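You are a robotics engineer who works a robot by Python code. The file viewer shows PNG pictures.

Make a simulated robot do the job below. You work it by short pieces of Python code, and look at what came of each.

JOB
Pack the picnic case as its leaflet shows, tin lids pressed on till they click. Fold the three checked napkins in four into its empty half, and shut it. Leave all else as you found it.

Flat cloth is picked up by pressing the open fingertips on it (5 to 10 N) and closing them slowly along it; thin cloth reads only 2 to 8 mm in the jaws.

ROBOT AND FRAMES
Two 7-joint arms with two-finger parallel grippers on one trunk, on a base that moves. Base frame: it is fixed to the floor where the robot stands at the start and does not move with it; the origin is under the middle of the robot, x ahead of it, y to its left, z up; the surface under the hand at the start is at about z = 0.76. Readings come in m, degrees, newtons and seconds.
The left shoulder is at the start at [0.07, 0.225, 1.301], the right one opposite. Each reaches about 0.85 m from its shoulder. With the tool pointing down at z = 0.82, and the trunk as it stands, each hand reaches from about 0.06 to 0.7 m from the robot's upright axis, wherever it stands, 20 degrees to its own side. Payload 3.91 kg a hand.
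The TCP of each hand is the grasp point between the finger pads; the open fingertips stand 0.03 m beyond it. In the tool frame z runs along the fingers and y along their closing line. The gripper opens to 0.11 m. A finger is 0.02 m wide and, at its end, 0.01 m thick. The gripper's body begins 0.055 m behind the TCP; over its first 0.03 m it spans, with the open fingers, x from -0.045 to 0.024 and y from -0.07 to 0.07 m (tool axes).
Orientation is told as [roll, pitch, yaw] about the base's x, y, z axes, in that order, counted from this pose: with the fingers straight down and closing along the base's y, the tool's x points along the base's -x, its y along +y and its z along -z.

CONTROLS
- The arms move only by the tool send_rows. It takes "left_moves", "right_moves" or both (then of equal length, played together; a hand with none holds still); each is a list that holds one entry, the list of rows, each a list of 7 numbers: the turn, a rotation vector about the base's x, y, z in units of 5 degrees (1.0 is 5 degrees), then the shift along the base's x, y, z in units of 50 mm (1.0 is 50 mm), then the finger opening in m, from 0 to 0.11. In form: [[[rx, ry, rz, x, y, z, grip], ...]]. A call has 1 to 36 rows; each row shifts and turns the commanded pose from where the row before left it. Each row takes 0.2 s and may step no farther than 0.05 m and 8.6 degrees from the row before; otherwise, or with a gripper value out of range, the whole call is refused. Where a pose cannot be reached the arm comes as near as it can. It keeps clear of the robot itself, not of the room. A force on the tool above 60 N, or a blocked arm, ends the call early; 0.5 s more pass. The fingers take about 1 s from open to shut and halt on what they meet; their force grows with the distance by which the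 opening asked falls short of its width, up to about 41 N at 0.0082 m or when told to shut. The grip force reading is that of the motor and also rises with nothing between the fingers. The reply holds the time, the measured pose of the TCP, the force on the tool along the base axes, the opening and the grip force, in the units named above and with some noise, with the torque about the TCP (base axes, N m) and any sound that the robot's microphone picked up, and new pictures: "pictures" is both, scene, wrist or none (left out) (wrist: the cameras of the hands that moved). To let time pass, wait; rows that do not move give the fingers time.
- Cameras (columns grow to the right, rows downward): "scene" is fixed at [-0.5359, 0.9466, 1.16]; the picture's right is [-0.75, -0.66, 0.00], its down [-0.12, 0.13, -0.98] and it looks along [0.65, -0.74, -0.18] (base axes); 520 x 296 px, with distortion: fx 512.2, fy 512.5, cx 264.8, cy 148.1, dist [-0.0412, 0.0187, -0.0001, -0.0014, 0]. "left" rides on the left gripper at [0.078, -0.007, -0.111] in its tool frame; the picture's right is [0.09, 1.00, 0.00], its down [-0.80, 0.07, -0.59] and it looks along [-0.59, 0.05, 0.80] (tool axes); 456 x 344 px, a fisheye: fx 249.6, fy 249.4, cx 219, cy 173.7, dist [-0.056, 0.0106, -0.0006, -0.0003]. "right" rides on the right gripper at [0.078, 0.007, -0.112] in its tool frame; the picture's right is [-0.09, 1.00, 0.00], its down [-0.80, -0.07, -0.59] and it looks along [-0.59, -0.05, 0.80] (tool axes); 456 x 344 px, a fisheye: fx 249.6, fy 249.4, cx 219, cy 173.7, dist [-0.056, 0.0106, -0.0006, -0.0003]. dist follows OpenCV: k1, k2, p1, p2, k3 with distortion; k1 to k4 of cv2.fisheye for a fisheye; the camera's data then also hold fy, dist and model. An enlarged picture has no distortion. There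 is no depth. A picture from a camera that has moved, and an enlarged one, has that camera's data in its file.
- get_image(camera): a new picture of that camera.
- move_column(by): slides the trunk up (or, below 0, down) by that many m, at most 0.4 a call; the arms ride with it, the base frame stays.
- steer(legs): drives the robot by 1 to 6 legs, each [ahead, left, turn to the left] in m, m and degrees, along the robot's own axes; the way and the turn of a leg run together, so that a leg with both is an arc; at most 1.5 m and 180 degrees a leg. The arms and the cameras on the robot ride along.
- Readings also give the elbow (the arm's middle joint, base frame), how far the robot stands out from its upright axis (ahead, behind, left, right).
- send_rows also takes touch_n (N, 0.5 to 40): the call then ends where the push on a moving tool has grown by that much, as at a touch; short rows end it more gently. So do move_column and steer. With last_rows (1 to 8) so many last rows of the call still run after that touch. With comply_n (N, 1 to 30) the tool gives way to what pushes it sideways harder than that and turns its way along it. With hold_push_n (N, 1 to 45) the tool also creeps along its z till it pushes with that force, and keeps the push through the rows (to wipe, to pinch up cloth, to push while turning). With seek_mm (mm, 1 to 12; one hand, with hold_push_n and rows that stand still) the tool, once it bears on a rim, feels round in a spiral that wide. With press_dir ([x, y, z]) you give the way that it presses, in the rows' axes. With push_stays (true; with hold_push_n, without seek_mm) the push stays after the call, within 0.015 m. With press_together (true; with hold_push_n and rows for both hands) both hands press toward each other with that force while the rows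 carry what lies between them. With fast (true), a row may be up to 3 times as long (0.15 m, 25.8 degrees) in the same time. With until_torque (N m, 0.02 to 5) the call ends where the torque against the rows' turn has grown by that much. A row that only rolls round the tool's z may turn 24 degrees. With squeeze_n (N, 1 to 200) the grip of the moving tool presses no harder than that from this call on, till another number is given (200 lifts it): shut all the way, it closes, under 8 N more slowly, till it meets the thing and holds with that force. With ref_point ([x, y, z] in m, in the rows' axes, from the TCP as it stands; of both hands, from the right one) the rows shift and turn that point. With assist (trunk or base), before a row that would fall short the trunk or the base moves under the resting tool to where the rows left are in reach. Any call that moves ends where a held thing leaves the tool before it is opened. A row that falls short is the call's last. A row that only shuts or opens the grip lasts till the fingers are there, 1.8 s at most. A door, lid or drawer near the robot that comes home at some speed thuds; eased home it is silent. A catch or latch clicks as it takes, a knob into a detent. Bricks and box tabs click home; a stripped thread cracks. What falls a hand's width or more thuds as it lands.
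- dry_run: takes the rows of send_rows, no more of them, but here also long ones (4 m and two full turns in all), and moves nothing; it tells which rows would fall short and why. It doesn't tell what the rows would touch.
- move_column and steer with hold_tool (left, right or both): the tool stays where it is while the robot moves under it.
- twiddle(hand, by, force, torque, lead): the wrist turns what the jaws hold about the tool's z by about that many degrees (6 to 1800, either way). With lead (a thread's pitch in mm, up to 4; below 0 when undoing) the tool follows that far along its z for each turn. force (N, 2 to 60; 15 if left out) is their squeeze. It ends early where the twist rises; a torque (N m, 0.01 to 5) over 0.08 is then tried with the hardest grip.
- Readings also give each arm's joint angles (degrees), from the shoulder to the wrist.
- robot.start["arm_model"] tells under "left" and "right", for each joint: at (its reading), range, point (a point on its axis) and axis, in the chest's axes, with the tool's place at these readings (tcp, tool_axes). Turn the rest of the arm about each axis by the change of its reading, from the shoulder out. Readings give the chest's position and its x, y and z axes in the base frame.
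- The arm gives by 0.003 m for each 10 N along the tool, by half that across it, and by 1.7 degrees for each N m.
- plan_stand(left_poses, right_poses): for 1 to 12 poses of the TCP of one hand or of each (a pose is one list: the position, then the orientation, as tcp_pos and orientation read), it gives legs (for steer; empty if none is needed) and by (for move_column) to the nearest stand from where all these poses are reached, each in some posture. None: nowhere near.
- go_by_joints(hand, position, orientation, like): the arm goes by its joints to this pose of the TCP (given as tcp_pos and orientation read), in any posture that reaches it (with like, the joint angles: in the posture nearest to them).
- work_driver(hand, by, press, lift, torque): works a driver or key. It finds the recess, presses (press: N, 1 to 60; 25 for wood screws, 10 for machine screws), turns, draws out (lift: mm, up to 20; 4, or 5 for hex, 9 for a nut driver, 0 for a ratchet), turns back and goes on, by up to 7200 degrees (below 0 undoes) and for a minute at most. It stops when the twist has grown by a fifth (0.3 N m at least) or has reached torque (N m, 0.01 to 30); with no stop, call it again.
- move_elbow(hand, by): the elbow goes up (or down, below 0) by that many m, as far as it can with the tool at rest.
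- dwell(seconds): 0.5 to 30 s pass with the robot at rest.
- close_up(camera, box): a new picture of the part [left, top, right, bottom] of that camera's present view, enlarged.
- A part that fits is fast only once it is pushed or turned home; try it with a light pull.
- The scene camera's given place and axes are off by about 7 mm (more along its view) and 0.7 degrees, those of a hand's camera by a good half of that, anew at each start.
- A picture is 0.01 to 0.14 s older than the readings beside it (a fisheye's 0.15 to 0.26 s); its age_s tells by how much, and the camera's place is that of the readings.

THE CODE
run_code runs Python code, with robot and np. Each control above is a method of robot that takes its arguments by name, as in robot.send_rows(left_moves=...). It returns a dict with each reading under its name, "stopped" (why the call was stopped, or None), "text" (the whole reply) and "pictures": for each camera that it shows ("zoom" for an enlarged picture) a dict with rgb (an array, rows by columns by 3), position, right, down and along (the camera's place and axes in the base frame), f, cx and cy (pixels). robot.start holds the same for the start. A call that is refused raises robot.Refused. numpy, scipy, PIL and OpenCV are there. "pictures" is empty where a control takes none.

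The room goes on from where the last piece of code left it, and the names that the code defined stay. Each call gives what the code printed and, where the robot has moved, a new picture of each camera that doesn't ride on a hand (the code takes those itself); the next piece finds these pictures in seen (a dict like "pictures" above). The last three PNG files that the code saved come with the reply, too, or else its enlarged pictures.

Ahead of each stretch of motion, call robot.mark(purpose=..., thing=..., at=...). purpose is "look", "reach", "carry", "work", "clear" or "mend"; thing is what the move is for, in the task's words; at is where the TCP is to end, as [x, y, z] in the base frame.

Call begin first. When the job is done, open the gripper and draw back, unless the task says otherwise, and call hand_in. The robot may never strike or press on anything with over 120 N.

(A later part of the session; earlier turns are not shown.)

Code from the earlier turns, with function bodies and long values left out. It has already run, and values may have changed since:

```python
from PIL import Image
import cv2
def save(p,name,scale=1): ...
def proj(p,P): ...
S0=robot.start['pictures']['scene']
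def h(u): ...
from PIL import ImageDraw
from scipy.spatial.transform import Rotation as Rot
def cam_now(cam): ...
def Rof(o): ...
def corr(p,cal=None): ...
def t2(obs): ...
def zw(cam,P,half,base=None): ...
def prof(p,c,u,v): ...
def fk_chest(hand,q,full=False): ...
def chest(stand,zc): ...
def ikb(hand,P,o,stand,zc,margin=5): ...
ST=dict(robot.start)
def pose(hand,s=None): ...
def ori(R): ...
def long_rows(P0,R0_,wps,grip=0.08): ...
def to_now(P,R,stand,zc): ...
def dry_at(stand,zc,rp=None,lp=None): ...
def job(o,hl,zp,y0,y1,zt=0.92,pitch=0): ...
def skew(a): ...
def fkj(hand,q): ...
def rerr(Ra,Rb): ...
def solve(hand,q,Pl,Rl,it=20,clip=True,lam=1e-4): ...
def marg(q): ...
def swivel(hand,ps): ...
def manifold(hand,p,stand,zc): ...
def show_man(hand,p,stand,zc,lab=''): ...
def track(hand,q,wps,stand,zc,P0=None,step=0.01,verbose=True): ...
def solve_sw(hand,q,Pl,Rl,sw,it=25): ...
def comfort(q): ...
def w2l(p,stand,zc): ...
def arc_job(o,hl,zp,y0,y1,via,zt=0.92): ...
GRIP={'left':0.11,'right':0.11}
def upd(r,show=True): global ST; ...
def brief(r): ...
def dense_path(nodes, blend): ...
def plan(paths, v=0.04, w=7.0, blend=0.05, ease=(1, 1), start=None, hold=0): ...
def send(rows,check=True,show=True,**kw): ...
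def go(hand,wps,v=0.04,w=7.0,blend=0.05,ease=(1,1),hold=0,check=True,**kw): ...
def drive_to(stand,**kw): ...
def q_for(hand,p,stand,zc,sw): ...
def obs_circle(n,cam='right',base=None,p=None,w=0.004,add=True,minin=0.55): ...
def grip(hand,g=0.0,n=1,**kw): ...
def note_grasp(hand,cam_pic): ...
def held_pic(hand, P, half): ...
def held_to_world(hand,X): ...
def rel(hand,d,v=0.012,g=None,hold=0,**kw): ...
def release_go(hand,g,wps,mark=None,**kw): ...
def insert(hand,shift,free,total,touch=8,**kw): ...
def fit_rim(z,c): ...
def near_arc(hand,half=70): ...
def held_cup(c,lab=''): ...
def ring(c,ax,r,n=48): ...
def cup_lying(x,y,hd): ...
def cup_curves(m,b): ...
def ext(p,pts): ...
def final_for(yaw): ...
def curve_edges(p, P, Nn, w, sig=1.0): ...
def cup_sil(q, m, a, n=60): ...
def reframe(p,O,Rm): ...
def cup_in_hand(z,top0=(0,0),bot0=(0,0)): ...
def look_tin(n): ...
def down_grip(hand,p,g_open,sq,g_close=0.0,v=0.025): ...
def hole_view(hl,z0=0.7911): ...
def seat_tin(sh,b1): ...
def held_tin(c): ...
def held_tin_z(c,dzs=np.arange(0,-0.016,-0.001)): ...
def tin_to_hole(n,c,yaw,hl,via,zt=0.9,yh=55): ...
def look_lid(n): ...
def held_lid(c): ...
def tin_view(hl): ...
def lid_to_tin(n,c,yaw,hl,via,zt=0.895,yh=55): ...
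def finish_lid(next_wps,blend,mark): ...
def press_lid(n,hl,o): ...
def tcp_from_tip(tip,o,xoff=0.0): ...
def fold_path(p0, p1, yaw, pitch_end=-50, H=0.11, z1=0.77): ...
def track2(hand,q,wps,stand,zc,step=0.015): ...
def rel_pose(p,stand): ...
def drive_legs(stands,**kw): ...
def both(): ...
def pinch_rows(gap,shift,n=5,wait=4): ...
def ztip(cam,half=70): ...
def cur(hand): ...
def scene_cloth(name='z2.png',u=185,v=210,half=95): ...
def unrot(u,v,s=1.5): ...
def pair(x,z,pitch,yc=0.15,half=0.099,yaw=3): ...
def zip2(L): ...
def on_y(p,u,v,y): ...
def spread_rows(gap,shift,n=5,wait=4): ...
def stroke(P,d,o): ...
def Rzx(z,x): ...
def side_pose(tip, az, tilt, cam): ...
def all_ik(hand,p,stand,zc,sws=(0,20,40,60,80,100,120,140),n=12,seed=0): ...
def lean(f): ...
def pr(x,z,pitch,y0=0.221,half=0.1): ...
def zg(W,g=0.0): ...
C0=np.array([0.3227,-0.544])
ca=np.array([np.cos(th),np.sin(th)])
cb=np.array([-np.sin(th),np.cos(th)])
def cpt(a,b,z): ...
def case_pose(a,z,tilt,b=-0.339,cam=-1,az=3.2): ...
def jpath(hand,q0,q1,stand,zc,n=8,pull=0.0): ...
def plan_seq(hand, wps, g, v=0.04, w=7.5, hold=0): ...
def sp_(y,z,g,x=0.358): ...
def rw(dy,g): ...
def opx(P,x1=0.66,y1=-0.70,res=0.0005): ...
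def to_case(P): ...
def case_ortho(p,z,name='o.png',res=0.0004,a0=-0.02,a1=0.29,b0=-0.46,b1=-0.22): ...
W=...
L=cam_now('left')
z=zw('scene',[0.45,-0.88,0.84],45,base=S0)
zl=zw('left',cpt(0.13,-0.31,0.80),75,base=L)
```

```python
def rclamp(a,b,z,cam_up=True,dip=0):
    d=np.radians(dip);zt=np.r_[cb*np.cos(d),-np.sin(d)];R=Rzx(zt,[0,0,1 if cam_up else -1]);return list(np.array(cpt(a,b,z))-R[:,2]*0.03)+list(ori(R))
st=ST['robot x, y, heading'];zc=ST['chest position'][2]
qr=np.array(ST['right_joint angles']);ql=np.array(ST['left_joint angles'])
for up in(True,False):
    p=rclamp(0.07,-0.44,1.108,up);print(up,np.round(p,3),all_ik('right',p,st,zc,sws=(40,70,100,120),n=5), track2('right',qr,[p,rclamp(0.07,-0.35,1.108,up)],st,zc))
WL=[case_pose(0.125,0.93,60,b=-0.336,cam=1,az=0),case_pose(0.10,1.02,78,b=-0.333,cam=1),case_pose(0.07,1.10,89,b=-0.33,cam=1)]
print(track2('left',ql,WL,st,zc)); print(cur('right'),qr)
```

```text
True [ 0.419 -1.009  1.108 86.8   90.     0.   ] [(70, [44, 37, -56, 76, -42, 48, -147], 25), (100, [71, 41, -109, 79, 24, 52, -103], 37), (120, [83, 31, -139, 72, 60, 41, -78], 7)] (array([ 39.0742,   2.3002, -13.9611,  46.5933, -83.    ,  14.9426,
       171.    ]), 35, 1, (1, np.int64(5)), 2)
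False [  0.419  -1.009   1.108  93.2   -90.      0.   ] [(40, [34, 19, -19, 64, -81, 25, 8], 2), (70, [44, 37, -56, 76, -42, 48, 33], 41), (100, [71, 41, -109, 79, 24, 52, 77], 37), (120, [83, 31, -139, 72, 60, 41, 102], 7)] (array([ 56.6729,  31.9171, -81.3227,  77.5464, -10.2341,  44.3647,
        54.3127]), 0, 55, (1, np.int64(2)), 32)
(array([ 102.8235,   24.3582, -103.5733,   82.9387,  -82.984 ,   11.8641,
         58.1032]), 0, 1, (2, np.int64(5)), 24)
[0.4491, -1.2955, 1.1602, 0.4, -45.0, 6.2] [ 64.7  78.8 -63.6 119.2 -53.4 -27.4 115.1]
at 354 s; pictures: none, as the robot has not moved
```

```python
from scipy.spatial.transform import Slerp
def seq_rows(hand,wps,g,v=0.04,w=7.5,n=None,smooth=2):
    P0,R0=pose(hand);Ps=[P0]+[np.array(p[:3]) for p in wps];Rs=[R0]+[Rof(p[3:6]) for p in wps]
    cost=[max(np.linalg.norm(b-a)/v,np.degrees(np.linalg.norm(Rot.from_matrix(rb@ra.T).as_rotvec()))/w)+1e-6 for a,b,ra,rb in zip(Ps[:-1],Ps[1:],Rs[:-1],Rs[1:])]
    S=np.concatenate([[0],np.cumsum(cost)]);T=S[-1];m=n or max(1,int(np.ceil(T)))
    while True:
        sp=np.ones(m)
        if m>=3: sp[0]*=0.4;sp[-1]*=0.3
        if m>=5: sp[1]*=0.8;sp[-2]*=0.65
        if n or sp.sum()>=T*0.999: break
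        m+=1
    ss=np.minimum(np.concatenate([[0],np.cumsum(sp)/sp.sum()*T]),T)
    X=np.stack([np.interp(ss,S,np.array(Ps)[:,k]) for k in range(3)],1);Rr=Slerp(S,Rot.from_matrix(Rs))(ss)
    gs=np.interp(ss,[0,T*0.6,T],[GRIP[hand],g,g])
    return [[float(t) for t in list(np.degrees((Rr[i+1]*Rr[i].inv()).as_rotvec())/5)+list((X[i+1]-X[i])/0.05)+[gs[i+1]]] for i in range(m)]
def seq2(spec,hold=0):
    # spec: {hand:(wps,g,v,w)}
    n=max(len(seq_rows(h_,*s)) for h_,s in spec.items())
    return {h_:seq_rows(h_,*s,n=n)+[[0,0,0,0,0,0,float(s[1])]]*hold for h_,s in spec.items()}
robot.mark(purpose='mend',thing='red napkin',at=[float(v) for v in WL[-1][:3]])
SHOW=['left','right']
rows=seq2({'left':(WL,0.0,0.025,6),'right':([rclamp(0.07,-0.455,1.108,False)],0.05,0.04,7.5)},hold=2)
r=send(rows)
L,R=both();save(L,'L.png',2);save(R,'R.png',2)
z=zw('scene',[0.41,-0.88,0.99],80,base=S0);save(z,'z.png',2)
```

```text
t=358.1 stop=None
  left: [0.411, -0.8688, 1.1304] [1.4, -0.1, -87.0] F[-0.8, -0.3, -0.6] T[0.04, -0.21, 0.05] open 0.0021 gf 41.2 q[107, 25, -108, 86, -80, 14, 60]
  right: [0.4198, -1.0242, 1.1077] [115.3, -89.8, -22.3] F[-3.0, -1.5, 1.7] T[-0.18, 0.21, -0.05] open 0.0499 gf 0.0 q[56, 46, -80, 82, -11, 53, 54] base [-0.1181, -1.0147, 3.1] zc 1.3602 ["left joints allow a turn about the tool's z of: [250.0, -110.0]", "right joints allow a turn about the tool's z of: [160.0, -280.0]", 'stops so far: 1']
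at 359 s; pictures: scene, L.png, R.png, z.png
```

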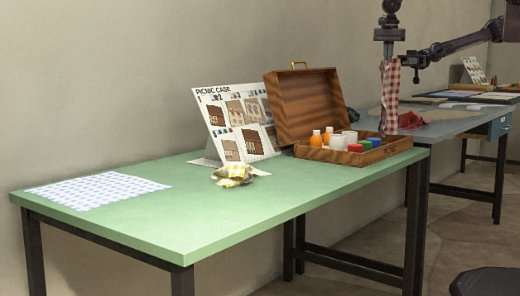

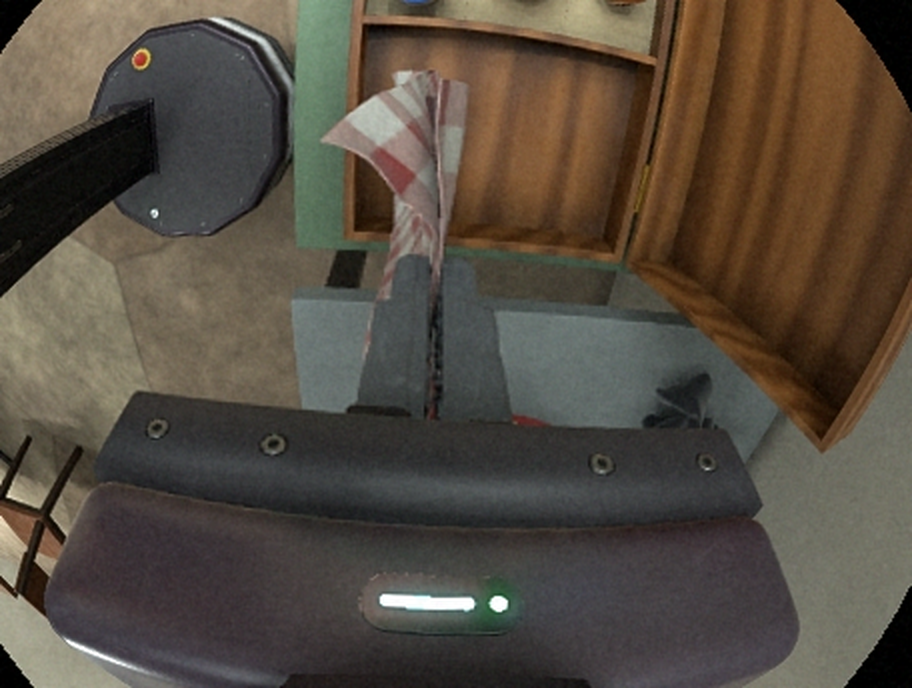

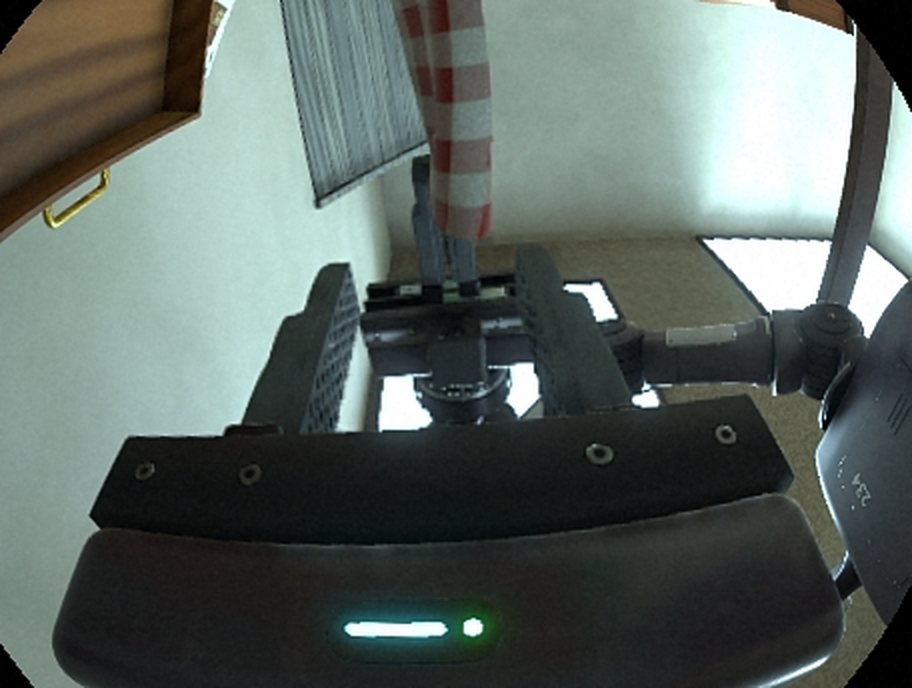

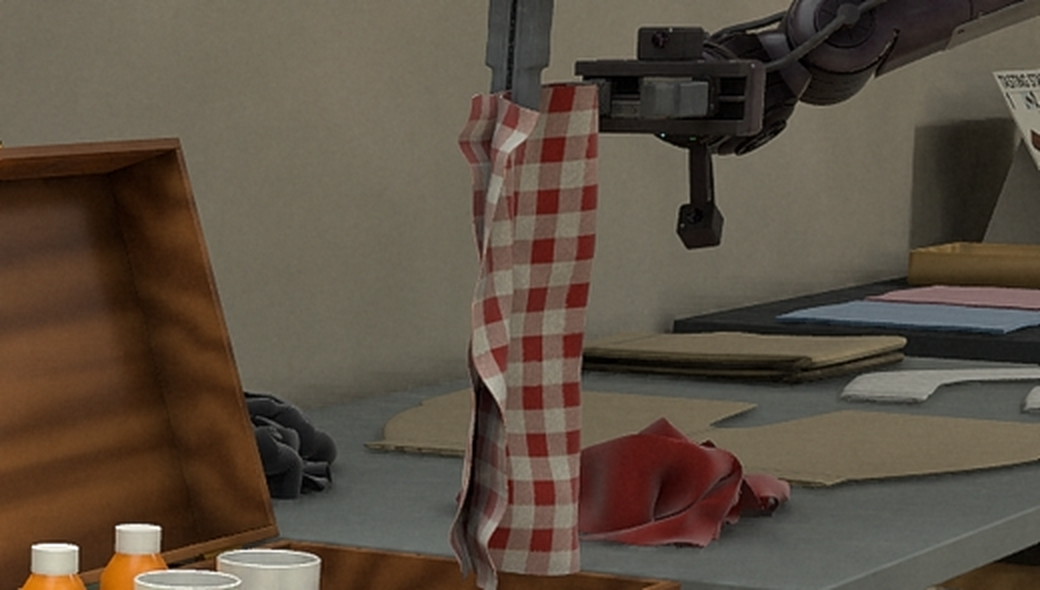

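```python
robot.mark(purpose='mend',thing='red napkin',at=[float(v) for v in rclamp(0.069,-0.352,1.107,False)[:3]])
r=send({'right':seq_rows('right',[rclamp(0.069,-0.352,1.107,False)],0.045,v=0.025)})
if not r['stopped']:
    r=grip('right',0.0,n=2)
z=zw('scene',[0.41,-0.88,1.08],45,base=S0);save(z,'z.png',2)
a=ztip('right',80);save(a,'a.png',1.5)
```

```text
t=360.5 stop=None
  left: [0.4109, -0.8684, 1.1304] [1.4, -0.1, -87.1] F[-0.8, -0.2, -0.8] T[0.0, -0.21, 0.02] open 0.0021 gf 41.2 q[107, 25, -108, 86, -80, 14, 60]
  right: [0.4138, -0.9215, 1.1068] [-13.1, -89.7, 106.2] F[-2.6, -2.0, -1.1] T[0.09, 0.19, -0.18] open 0.0447 gf 0.1 q[56, 33, -80, 80, -11, 43, 53] base [-0.1181, -1.0147, 3.1] zc 1.3602 ["right joints allow a turn about the tool's z of: [160.0, -270.0]", 'stops so far: 1']
t=362.0 stop=None
  left: [0.4102, -0.8683, 1.1303] [1.0, -0.1, -87.2] F[-1.5, -0.1, -0.6] T[0.11, -0.02, -0.08] open 0.0021 gf 41.3 q[107, 25, -108, 86, -80, 15, 60]
  right: [0.4133, -0.9221, 1.1071] [-97.8, -89.6, -168.7] F[-2.3, -3.2, 0.5] T[-0.21, 0.11, -0.25] open 0.0026 gf 41.3 q[56, 33, -80, 79, -11, 43, 53] base [-0.1181, -1.0147, 3.1] zc 1.3602 ["right joints allow a turn about the tool's z of: [160.0, -270.0]", 'stops so far: 1']
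at 363 s; pictures: scene, z.png, a.png
```

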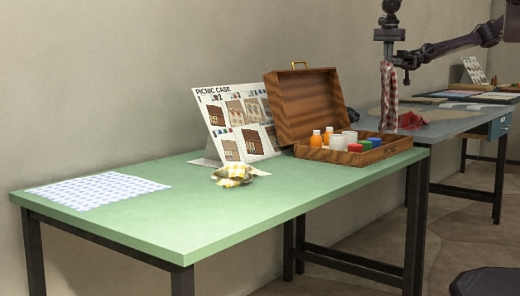

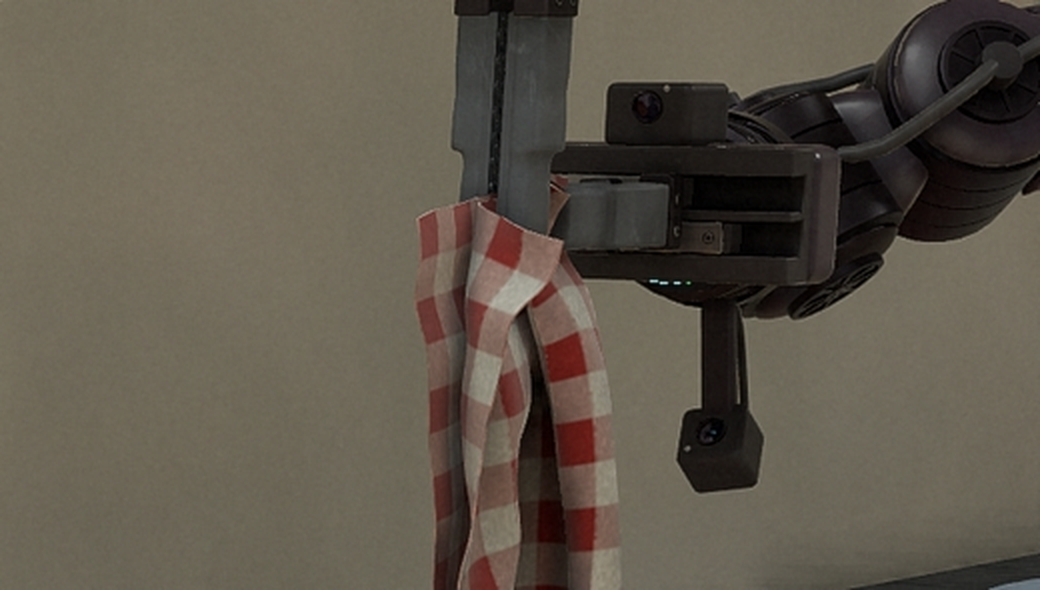

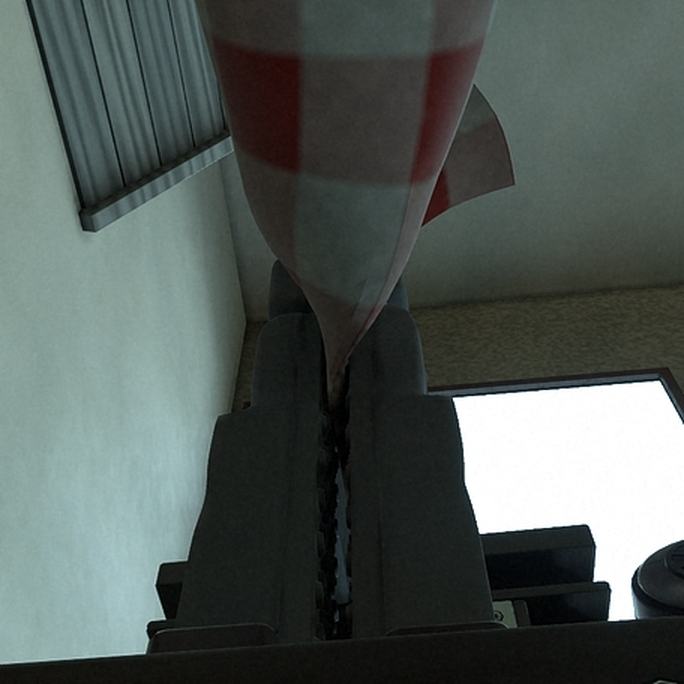

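```python
L,R=both();save(L,'L.png',2);save(R,'R.png',2)
z=zw('scene',[0.41,-0.88,0.98],80,base=S0);save(z,'z.png',2)
```

```text
at 363 s; pictures: L.png, R.png, z.png
```

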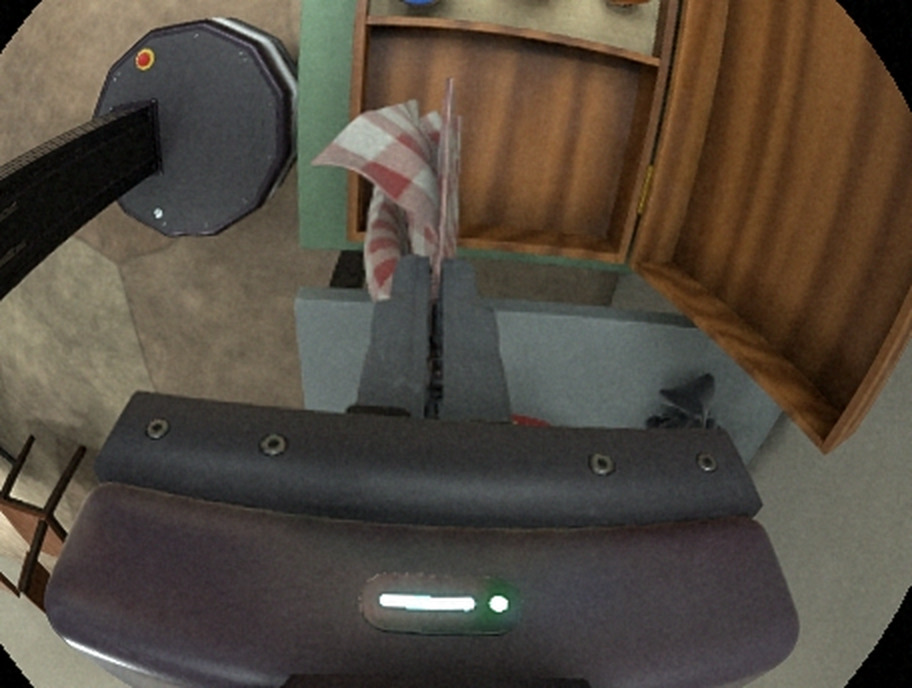

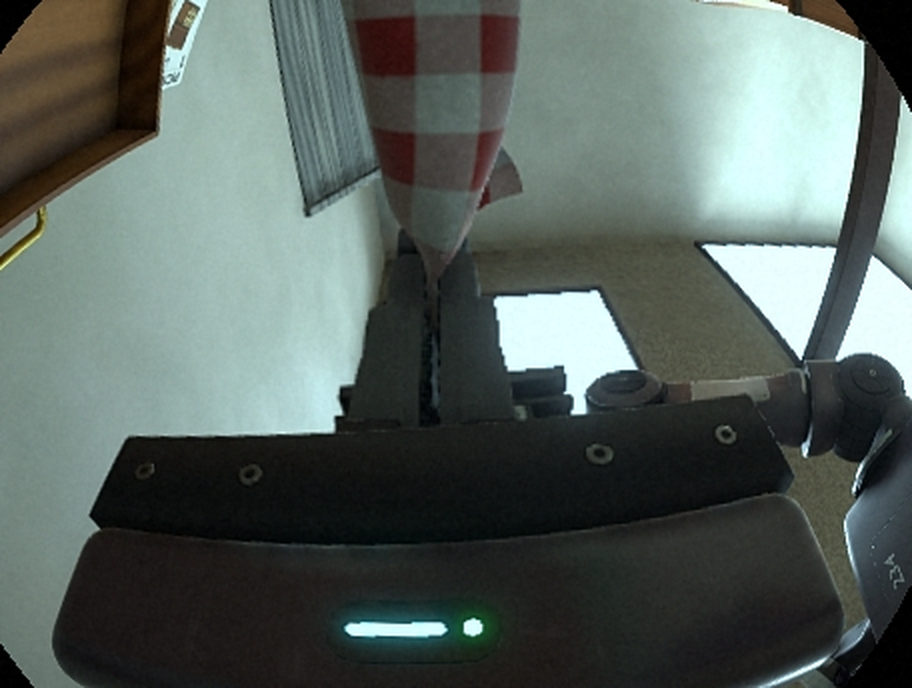

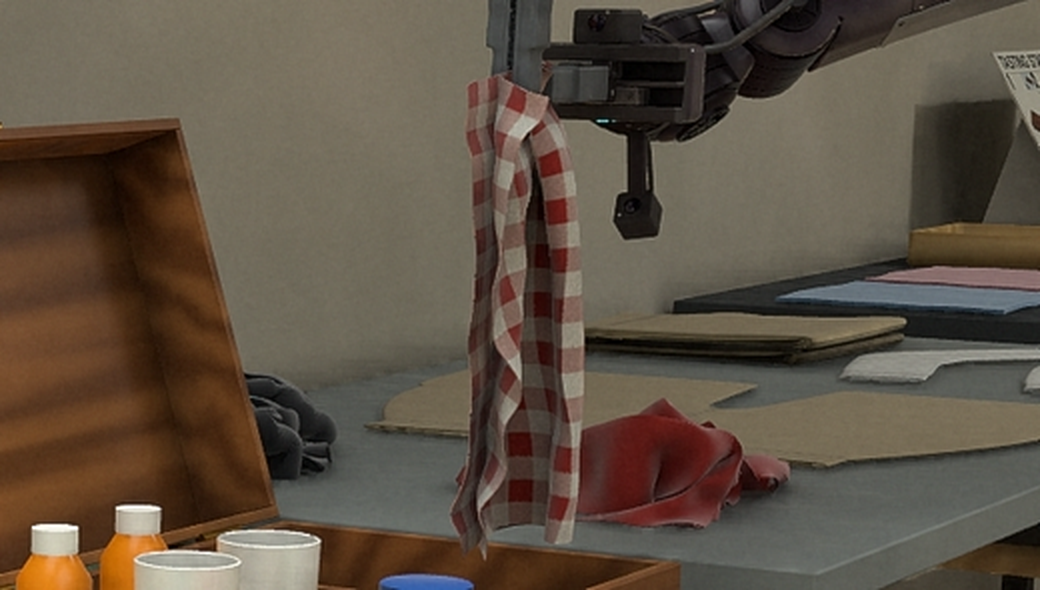

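```python
r=grip('right',0.085,n=3)
L,R=both();save(R,'R.png',2)
z=zw('scene',[0.41,-0.88,0.98],80,base=S0);save(z,'z.png',2)
```

```text
t=364.9 stop=None
  left: [0.4108, -0.8686, 1.1299] [1.2, -0.1, -87.1] F[-0.7, -0.9, -0.4] T[0.13, -0.16, 0.03] open 0.0021 gf 41.7 q[107, 25, -108, 86, -80, 14, 60]
  right: [0.4133, -0.9222, 1.1067] [-7.4, -89.9, 101.0] F[-2.3, -1.6, 0.2] T[-0.27, 0.15, -0.2] open 0.0853 gf 0.0 q[56, 33, -80, 79, -12, 43, 53] base [-0.1181, -1.0147, 3.1] zc 1.3602 ["right joints allow a turn about the tool's z of: [160.0, -270.0]", 'stops so far: 1']
at 366 s; pictures: scene, R.png, z.png
```

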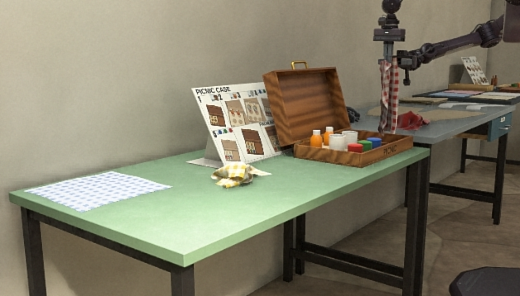

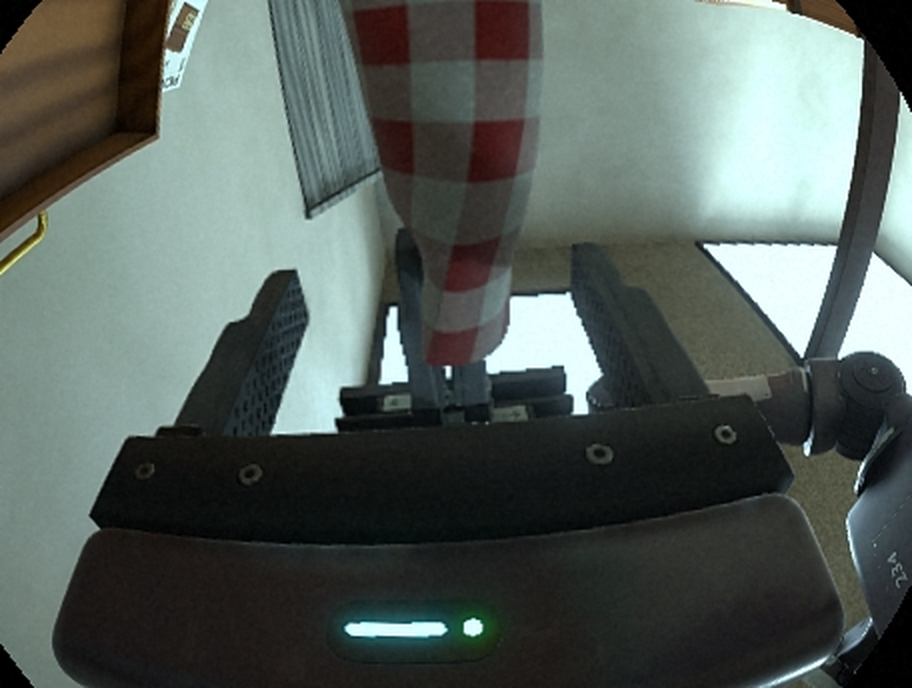

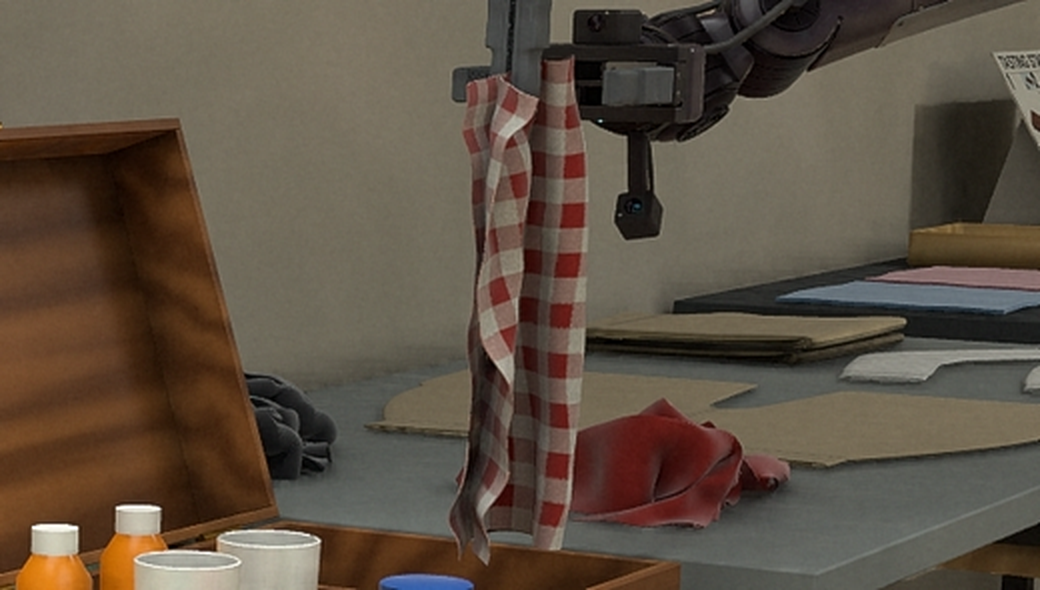

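```python
for a_,b_ in[((452,362),(558,58))]:
    P,e=t2([(R,*a_),(z,*b_)]);print(to_case(P),e)
zl=zw('left',cpt(0.065,-0.33,1.04),70,base=L);save(zl,'a.png',2)
z1=zw('scene',[0.41,-0.88,1.08],44,base=S0);z3=zw('scene',[0.41,-0.88,0.87],44,base=S0)
save(z1,'z.png',2);save(z3,'z3.png',2)
```

```text
[ 0.066 -0.374  1.123] [0.001 0.001]
at 366 s; pictures: a.png, z.png, z3.png
```

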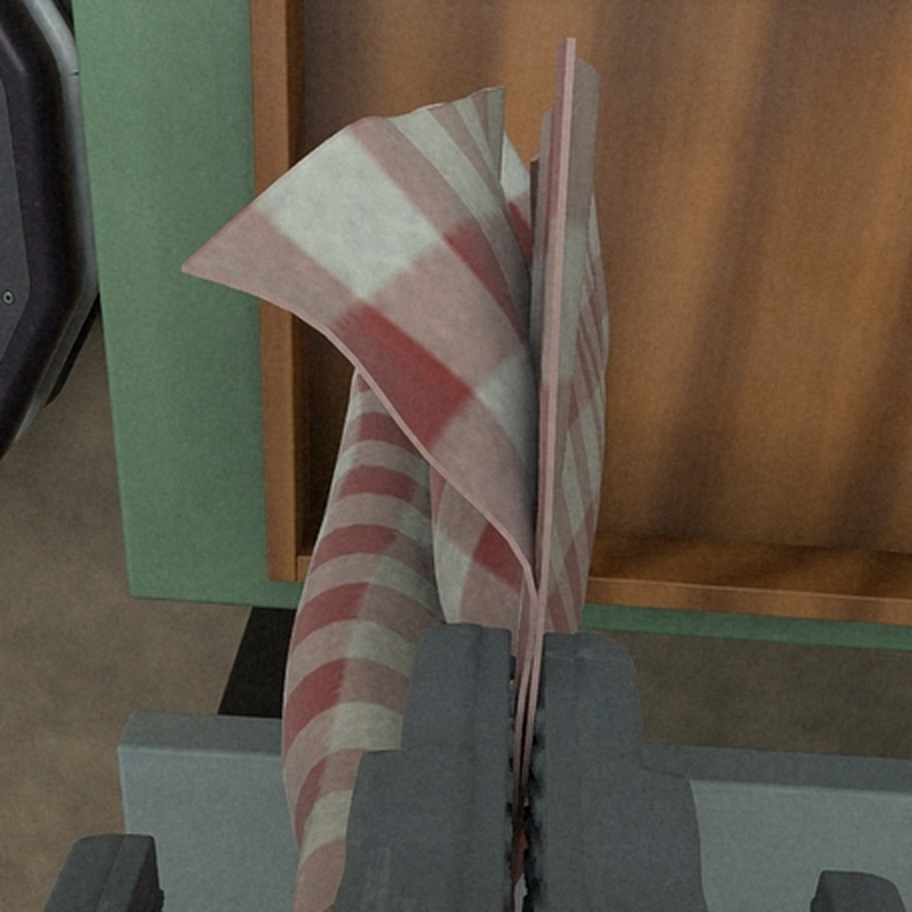

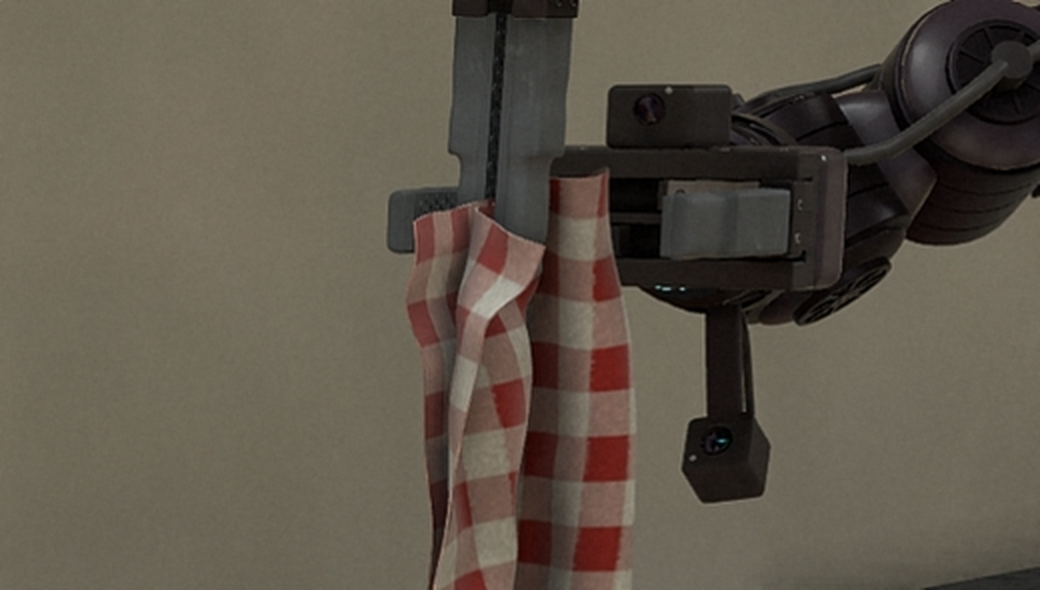

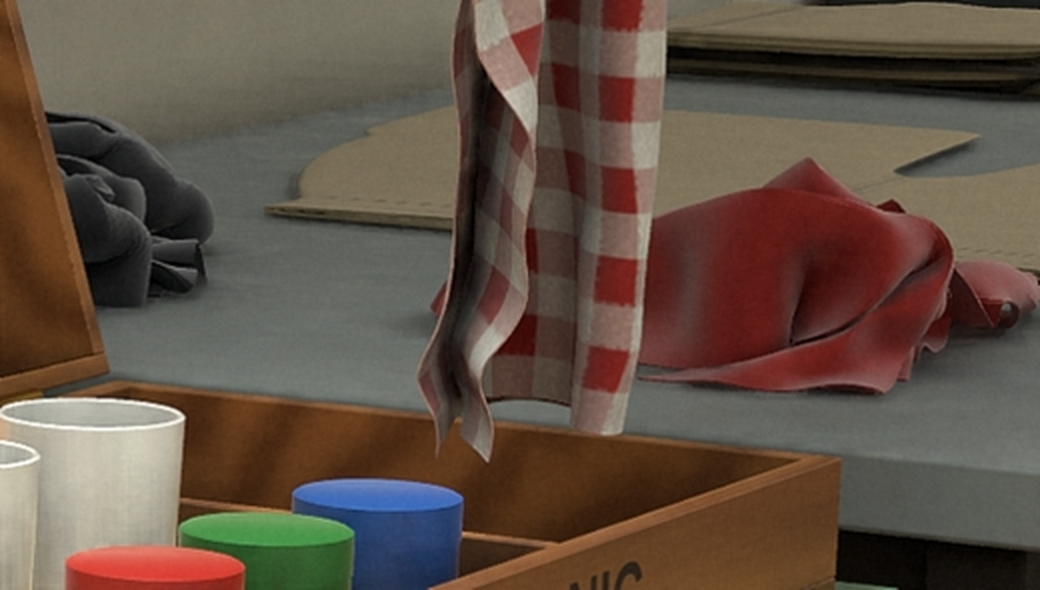

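```python
r=send({'right':seq_rows('right',[rclamp(0.066,-0.385,1.109,False)],0.085,v=0.015)+[[0,0,0,0,0,0,0.085]]*2})
L,R=both();save(R,'R.png',2)
z=zw('scene',[0.41,-0.88,0.98],80,base=S0);save(z,'z.png',2)
```

```text
t=367.1 stop=None
  left: [0.4111, -0.8687, 1.1301] [1.2, -0.1, -87.1] F[-1.1, -0.7, -0.6] T[0.11, -0.17, -0.02] open 0.0021 gf 41.1 q[107, 25, -108, 86, -80, 14, 60]
  right: [0.412, -0.9542, 1.1089] [47.8, -89.9, 45.2] F[-2.2, 0.7, 0.4] T[0.06, 0.37, -0.13] open 0.0853 gf 0.1 q[55, 38, -79, 82, -12, 45, 53] base [-0.1181, -1.0147, 3.1] zc 1.3602 ["right joints allow a turn about the tool's z of: [160.0, -270.0]", 'stops so far: 1']
at 367 s; pictures: scene, R.png, z.png
```

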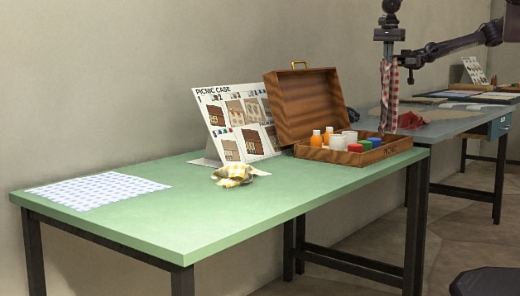

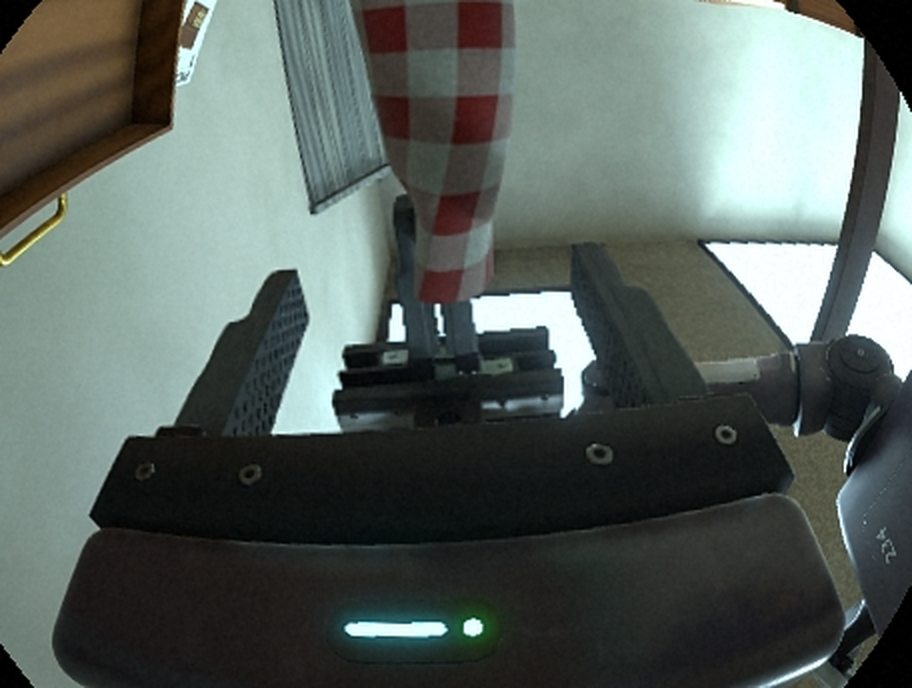

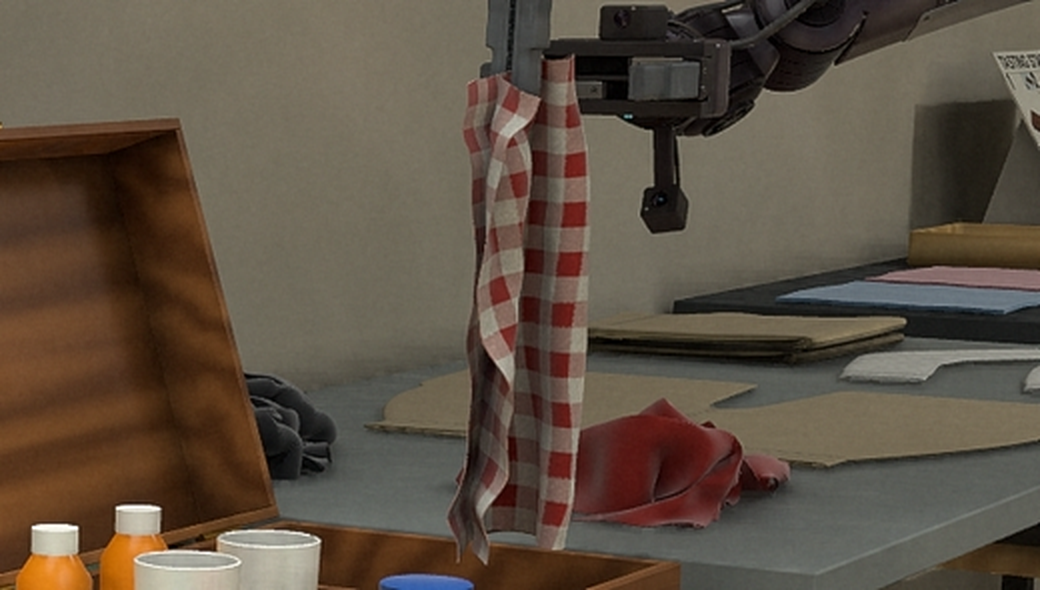

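```python
r=send({'right':seq_rows('right',[rclamp(0.063,-0.360,1.112,False)],0.06,v=0.015)})
r=grip('right',0.0,n=2)
r=send({'right':seq_rows('right',[rclamp(0.069,-0.380,1.110,False)],0.0,v=0.006)+[[0,0,0,0,0,0,0.0]]*2})
L,R=both();save(R,'R.png',2)
z=zw('scene',[0.41,-0.88,0.98],80,base=S0);save(z,'z.png',2)
z1=zw('scene',[0.41,-0.88,1.08],44,base=S0);save(z1,'z1.png',2)
```

```text
t=368.5 stop=None
  left: [0.4109, -0.869, 1.1302] [1.2, -0.1, -87.1] F[-1.2, -0.4, -0.8] T[0.07, -0.17, 0.0] open 0.0021 gf 41.2 q[107, 25, -108, 86, -80, 14, 60]
  right: [0.4065, -0.93, 1.1125] [-135.4, -89.6, -131.5] F[-3.6, -1.7, 2.0] T[-0.41, 0.22, -0.38] open 0.0603 gf 0.1 q[55, 35, -79, 82, -12, 42, 53] base [-0.1181, -1.0147, 3.1] zc 1.3602 ["right joints allow a turn about the tool's z of: [160.0, -270.0]", 'stops so far: 1']
t=370.4 stop=None
  left: [0.4083, -0.8694, 1.1297] [0.6, -0.2, -87.6] F[-8.5, -0.8, 0.4] T[0.01, -0.02, -0.19] open 0.0023 gf 40.8 q[107, 25, -108, 86, -80, 15, 59]
  right: [0.41, -0.9303, 1.1127] [-120.7, -89.6, -147.0] F[4.4, 0.4, 0.8] T[-0.22, 0.23, -0.49] open 0.0021 gf 41.1 q[55, 35, -79, 82, -12, 42, 53] base [-0.1181, -1.0147, 3.1] zc 1.3602 ["right joints allow a turn about the tool's z of: [160.0, -270.0]", 'stops so far: 1']
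t=373.0 stop=None
  left: [0.4087, -0.8767, 1.1301] [0.8, -1.3, -88.0] F[-6.7, -18.1, -1.7] T[-0.3, 0.0, -0.03] open 0.0021 gf 41.0 q[106, 25, -107, 86, -79, 15, 60]
  right: [0.4119, -0.941, 1.1117] [-159.5, -89.8, -106.7] F[5.2, 16.6, -0.5] T[0.2, 0.32, -0.19] open 0.0021 gf 41.2 q[56, 36, -79, 81, -13, 45, 53] base [-0.1181, -1.0147, 3.1] zc 1.3602 ["right joints allow a turn about the tool's z of: [160.0, -270.0]", 'stops so far: 1']
at 373 s; pictures: scene, R.png, z.png, z1.png
```

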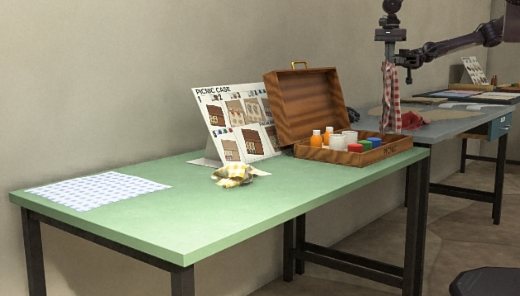

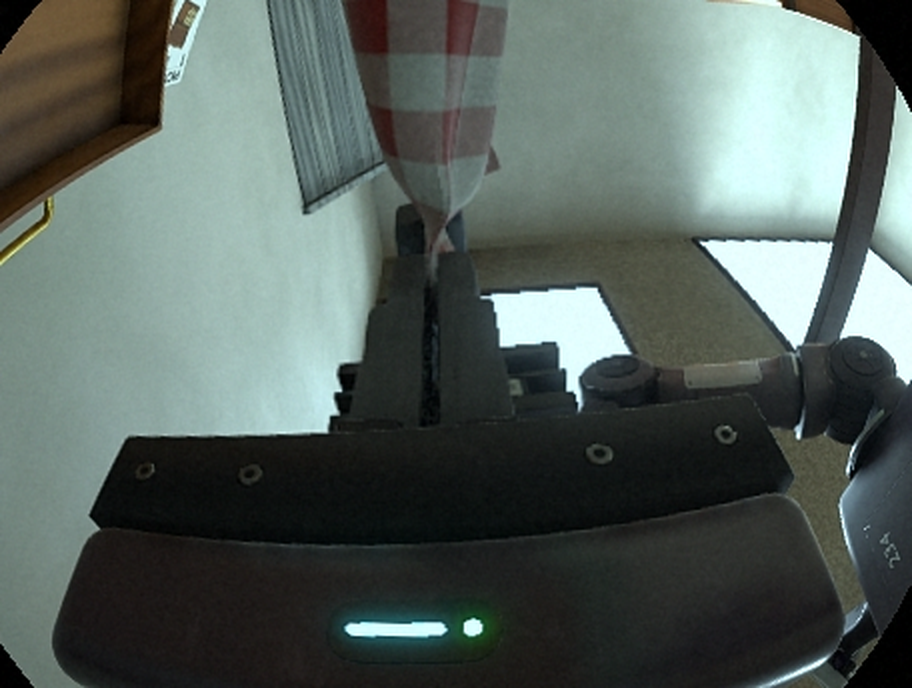

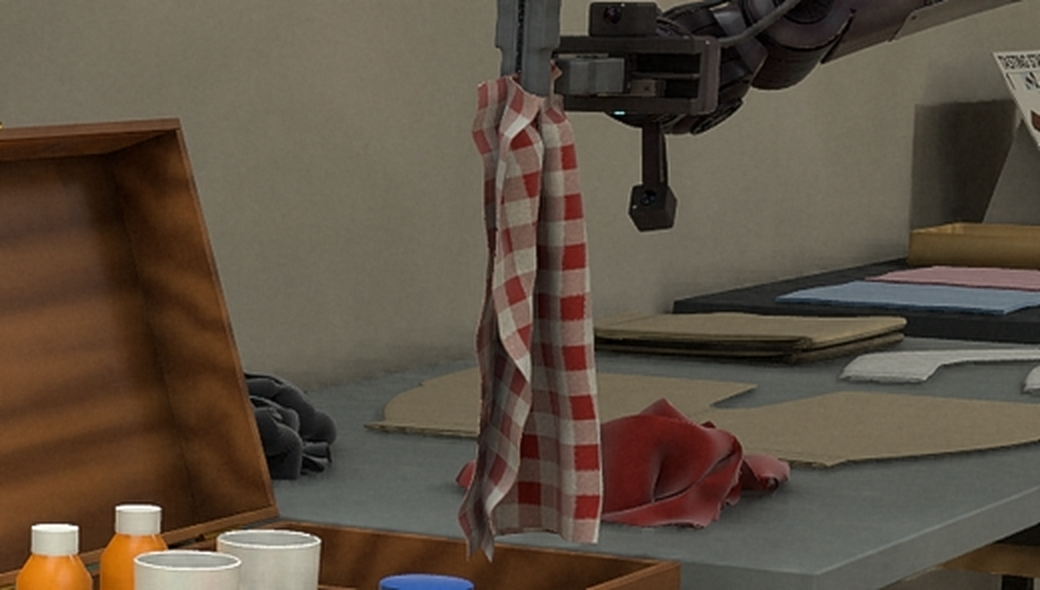

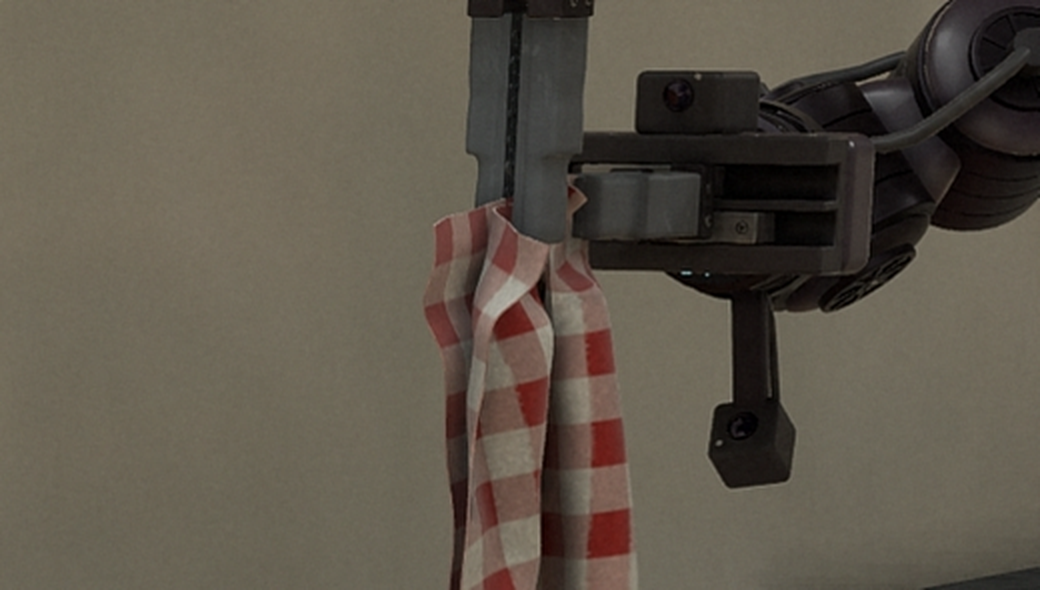

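```python
P,R_=pose('right');print(to_case(P+R_[:,2]*0.03))
r=rel('right',list(cb*0.017)+[0],v=0.009,hold=1)
r=grip('left',0.034,n=3)
L,R=both();save(L,'L.png',2)
z=zw('scene',[0.41,-0.88,0.98],80,base=S0);save(z,'z.png',2)
z1=zw('scene',[0.41,-0.88,1.08],44,base=S0);save(z1,'z1.png',2)
```

```text
[ 0.067 -0.371  1.112]
t=374.0 stop=None
  left: [0.4093, -0.8694, 1.1291] [0.8, -0.2, -87.4] F[-5.6, -3.0, -1.3] T[0.24, -0.26, -0.15] open 0.0021 gf 40.6 q[107, 25, -108, 86, -80, 15, 60]
  right: [0.4129, -0.9318, 1.1107] [46.5, -90.0, 47.2] F[0.9, 0.4, 0.1] T[0.02, 0.23, -0.48] open 0.0021 gf 41.0 q[57, 34, -81, 81, -11, 44, 54] base [-0.1181, -1.0147, 3.1] zc 1.3601 ["right joints allow a turn about the tool's z of: [160.0, -270.0]", 'stops so far: 1']
t=376.6 stop=None
  left: [0.4084, -0.8695, 1.1289] [0.3, 0.0, -87.8] F[-1.1, -1.2, -0.3] T[0.17, -0.3, 0.0] open 0.0343 gf 0.1 q[107, 25, -108, 86, -80, 15, 59]
  right: [0.4105, -0.9319, 1.1095] [50.0, -89.8, 44.1] F[-1.5, -2.0, 0.1] T[-0.16, 0.35, -0.08] open 0.0021 gf 40.9 q[57, 34, -81, 81, -11, 44, 54] base [-0.1181, -1.0147, 3.1] zc 1.3601 ["left joints allow a turn about the tool's z of: [250.0, -110.0]", 'stops so far: 1']
at 379 s; pictures: scene, L.png, z.png, z1.png
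```

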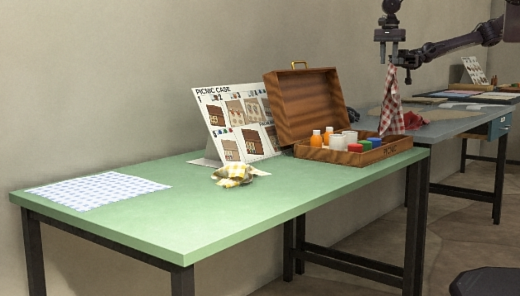

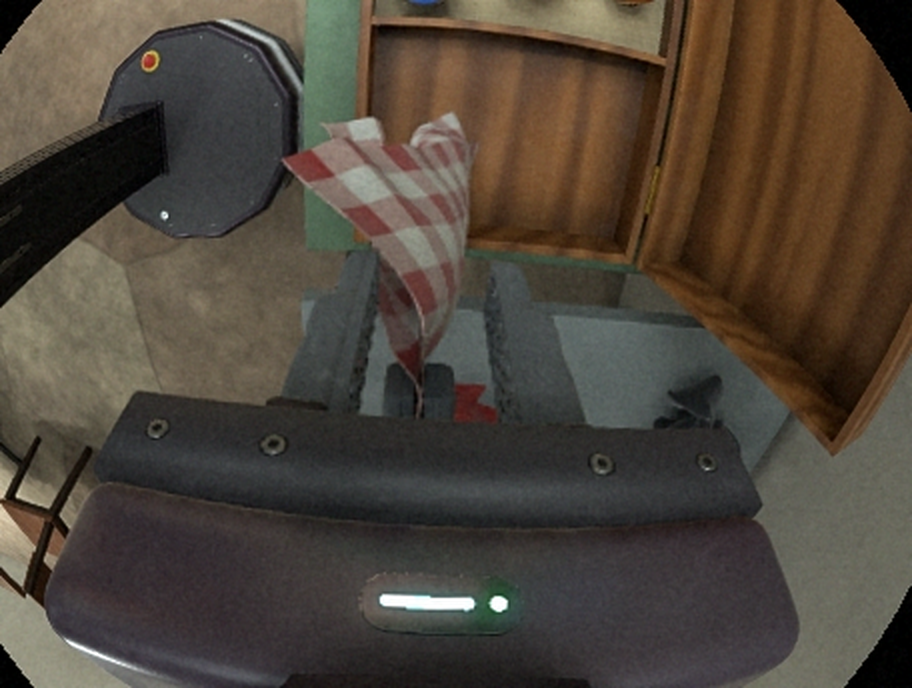

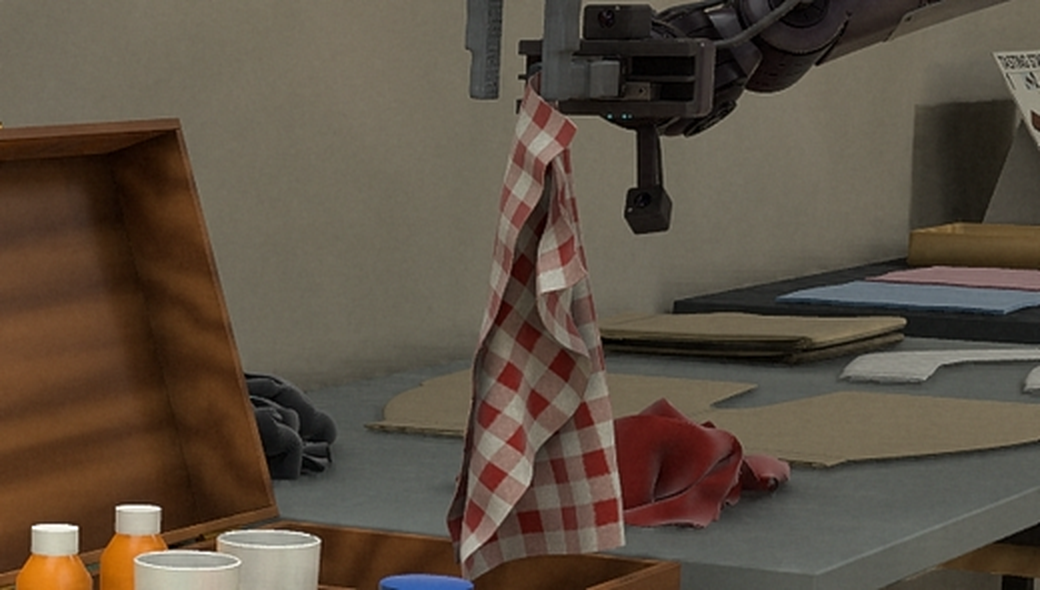

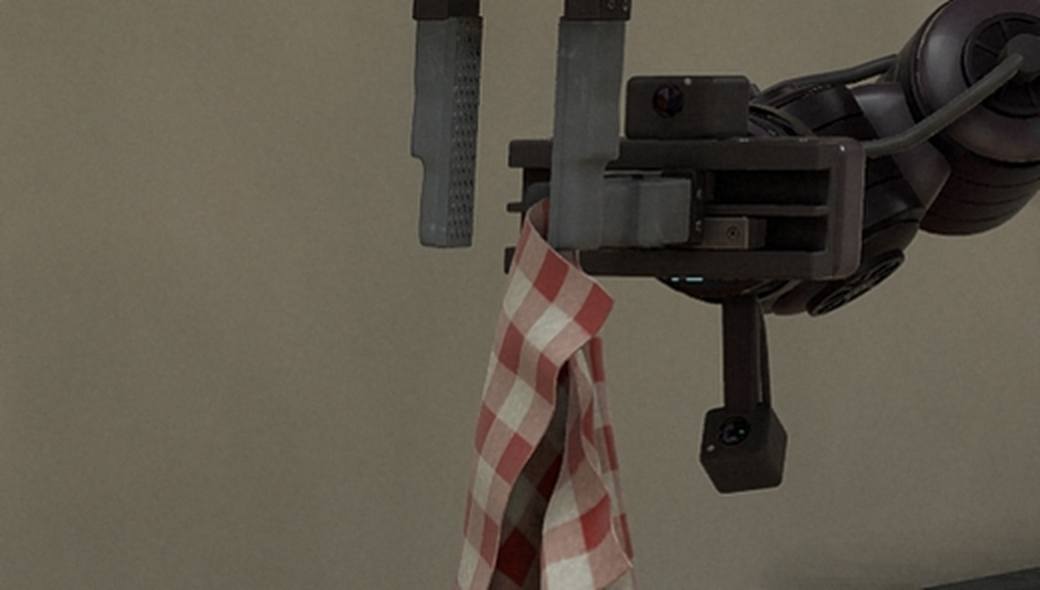

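```python
z1=zw('scene',[0.40,-0.87,1.0],40,base=S0);save(z1,'z1.png',2)
zl=zw('left',cpt(0.05,-0.31,1.02),60,base=L);save(zl,'a.png',2)
save(R,'R.png',2)
```

```text
at 379 s; pictures: z1.png, a.png, R.png
```

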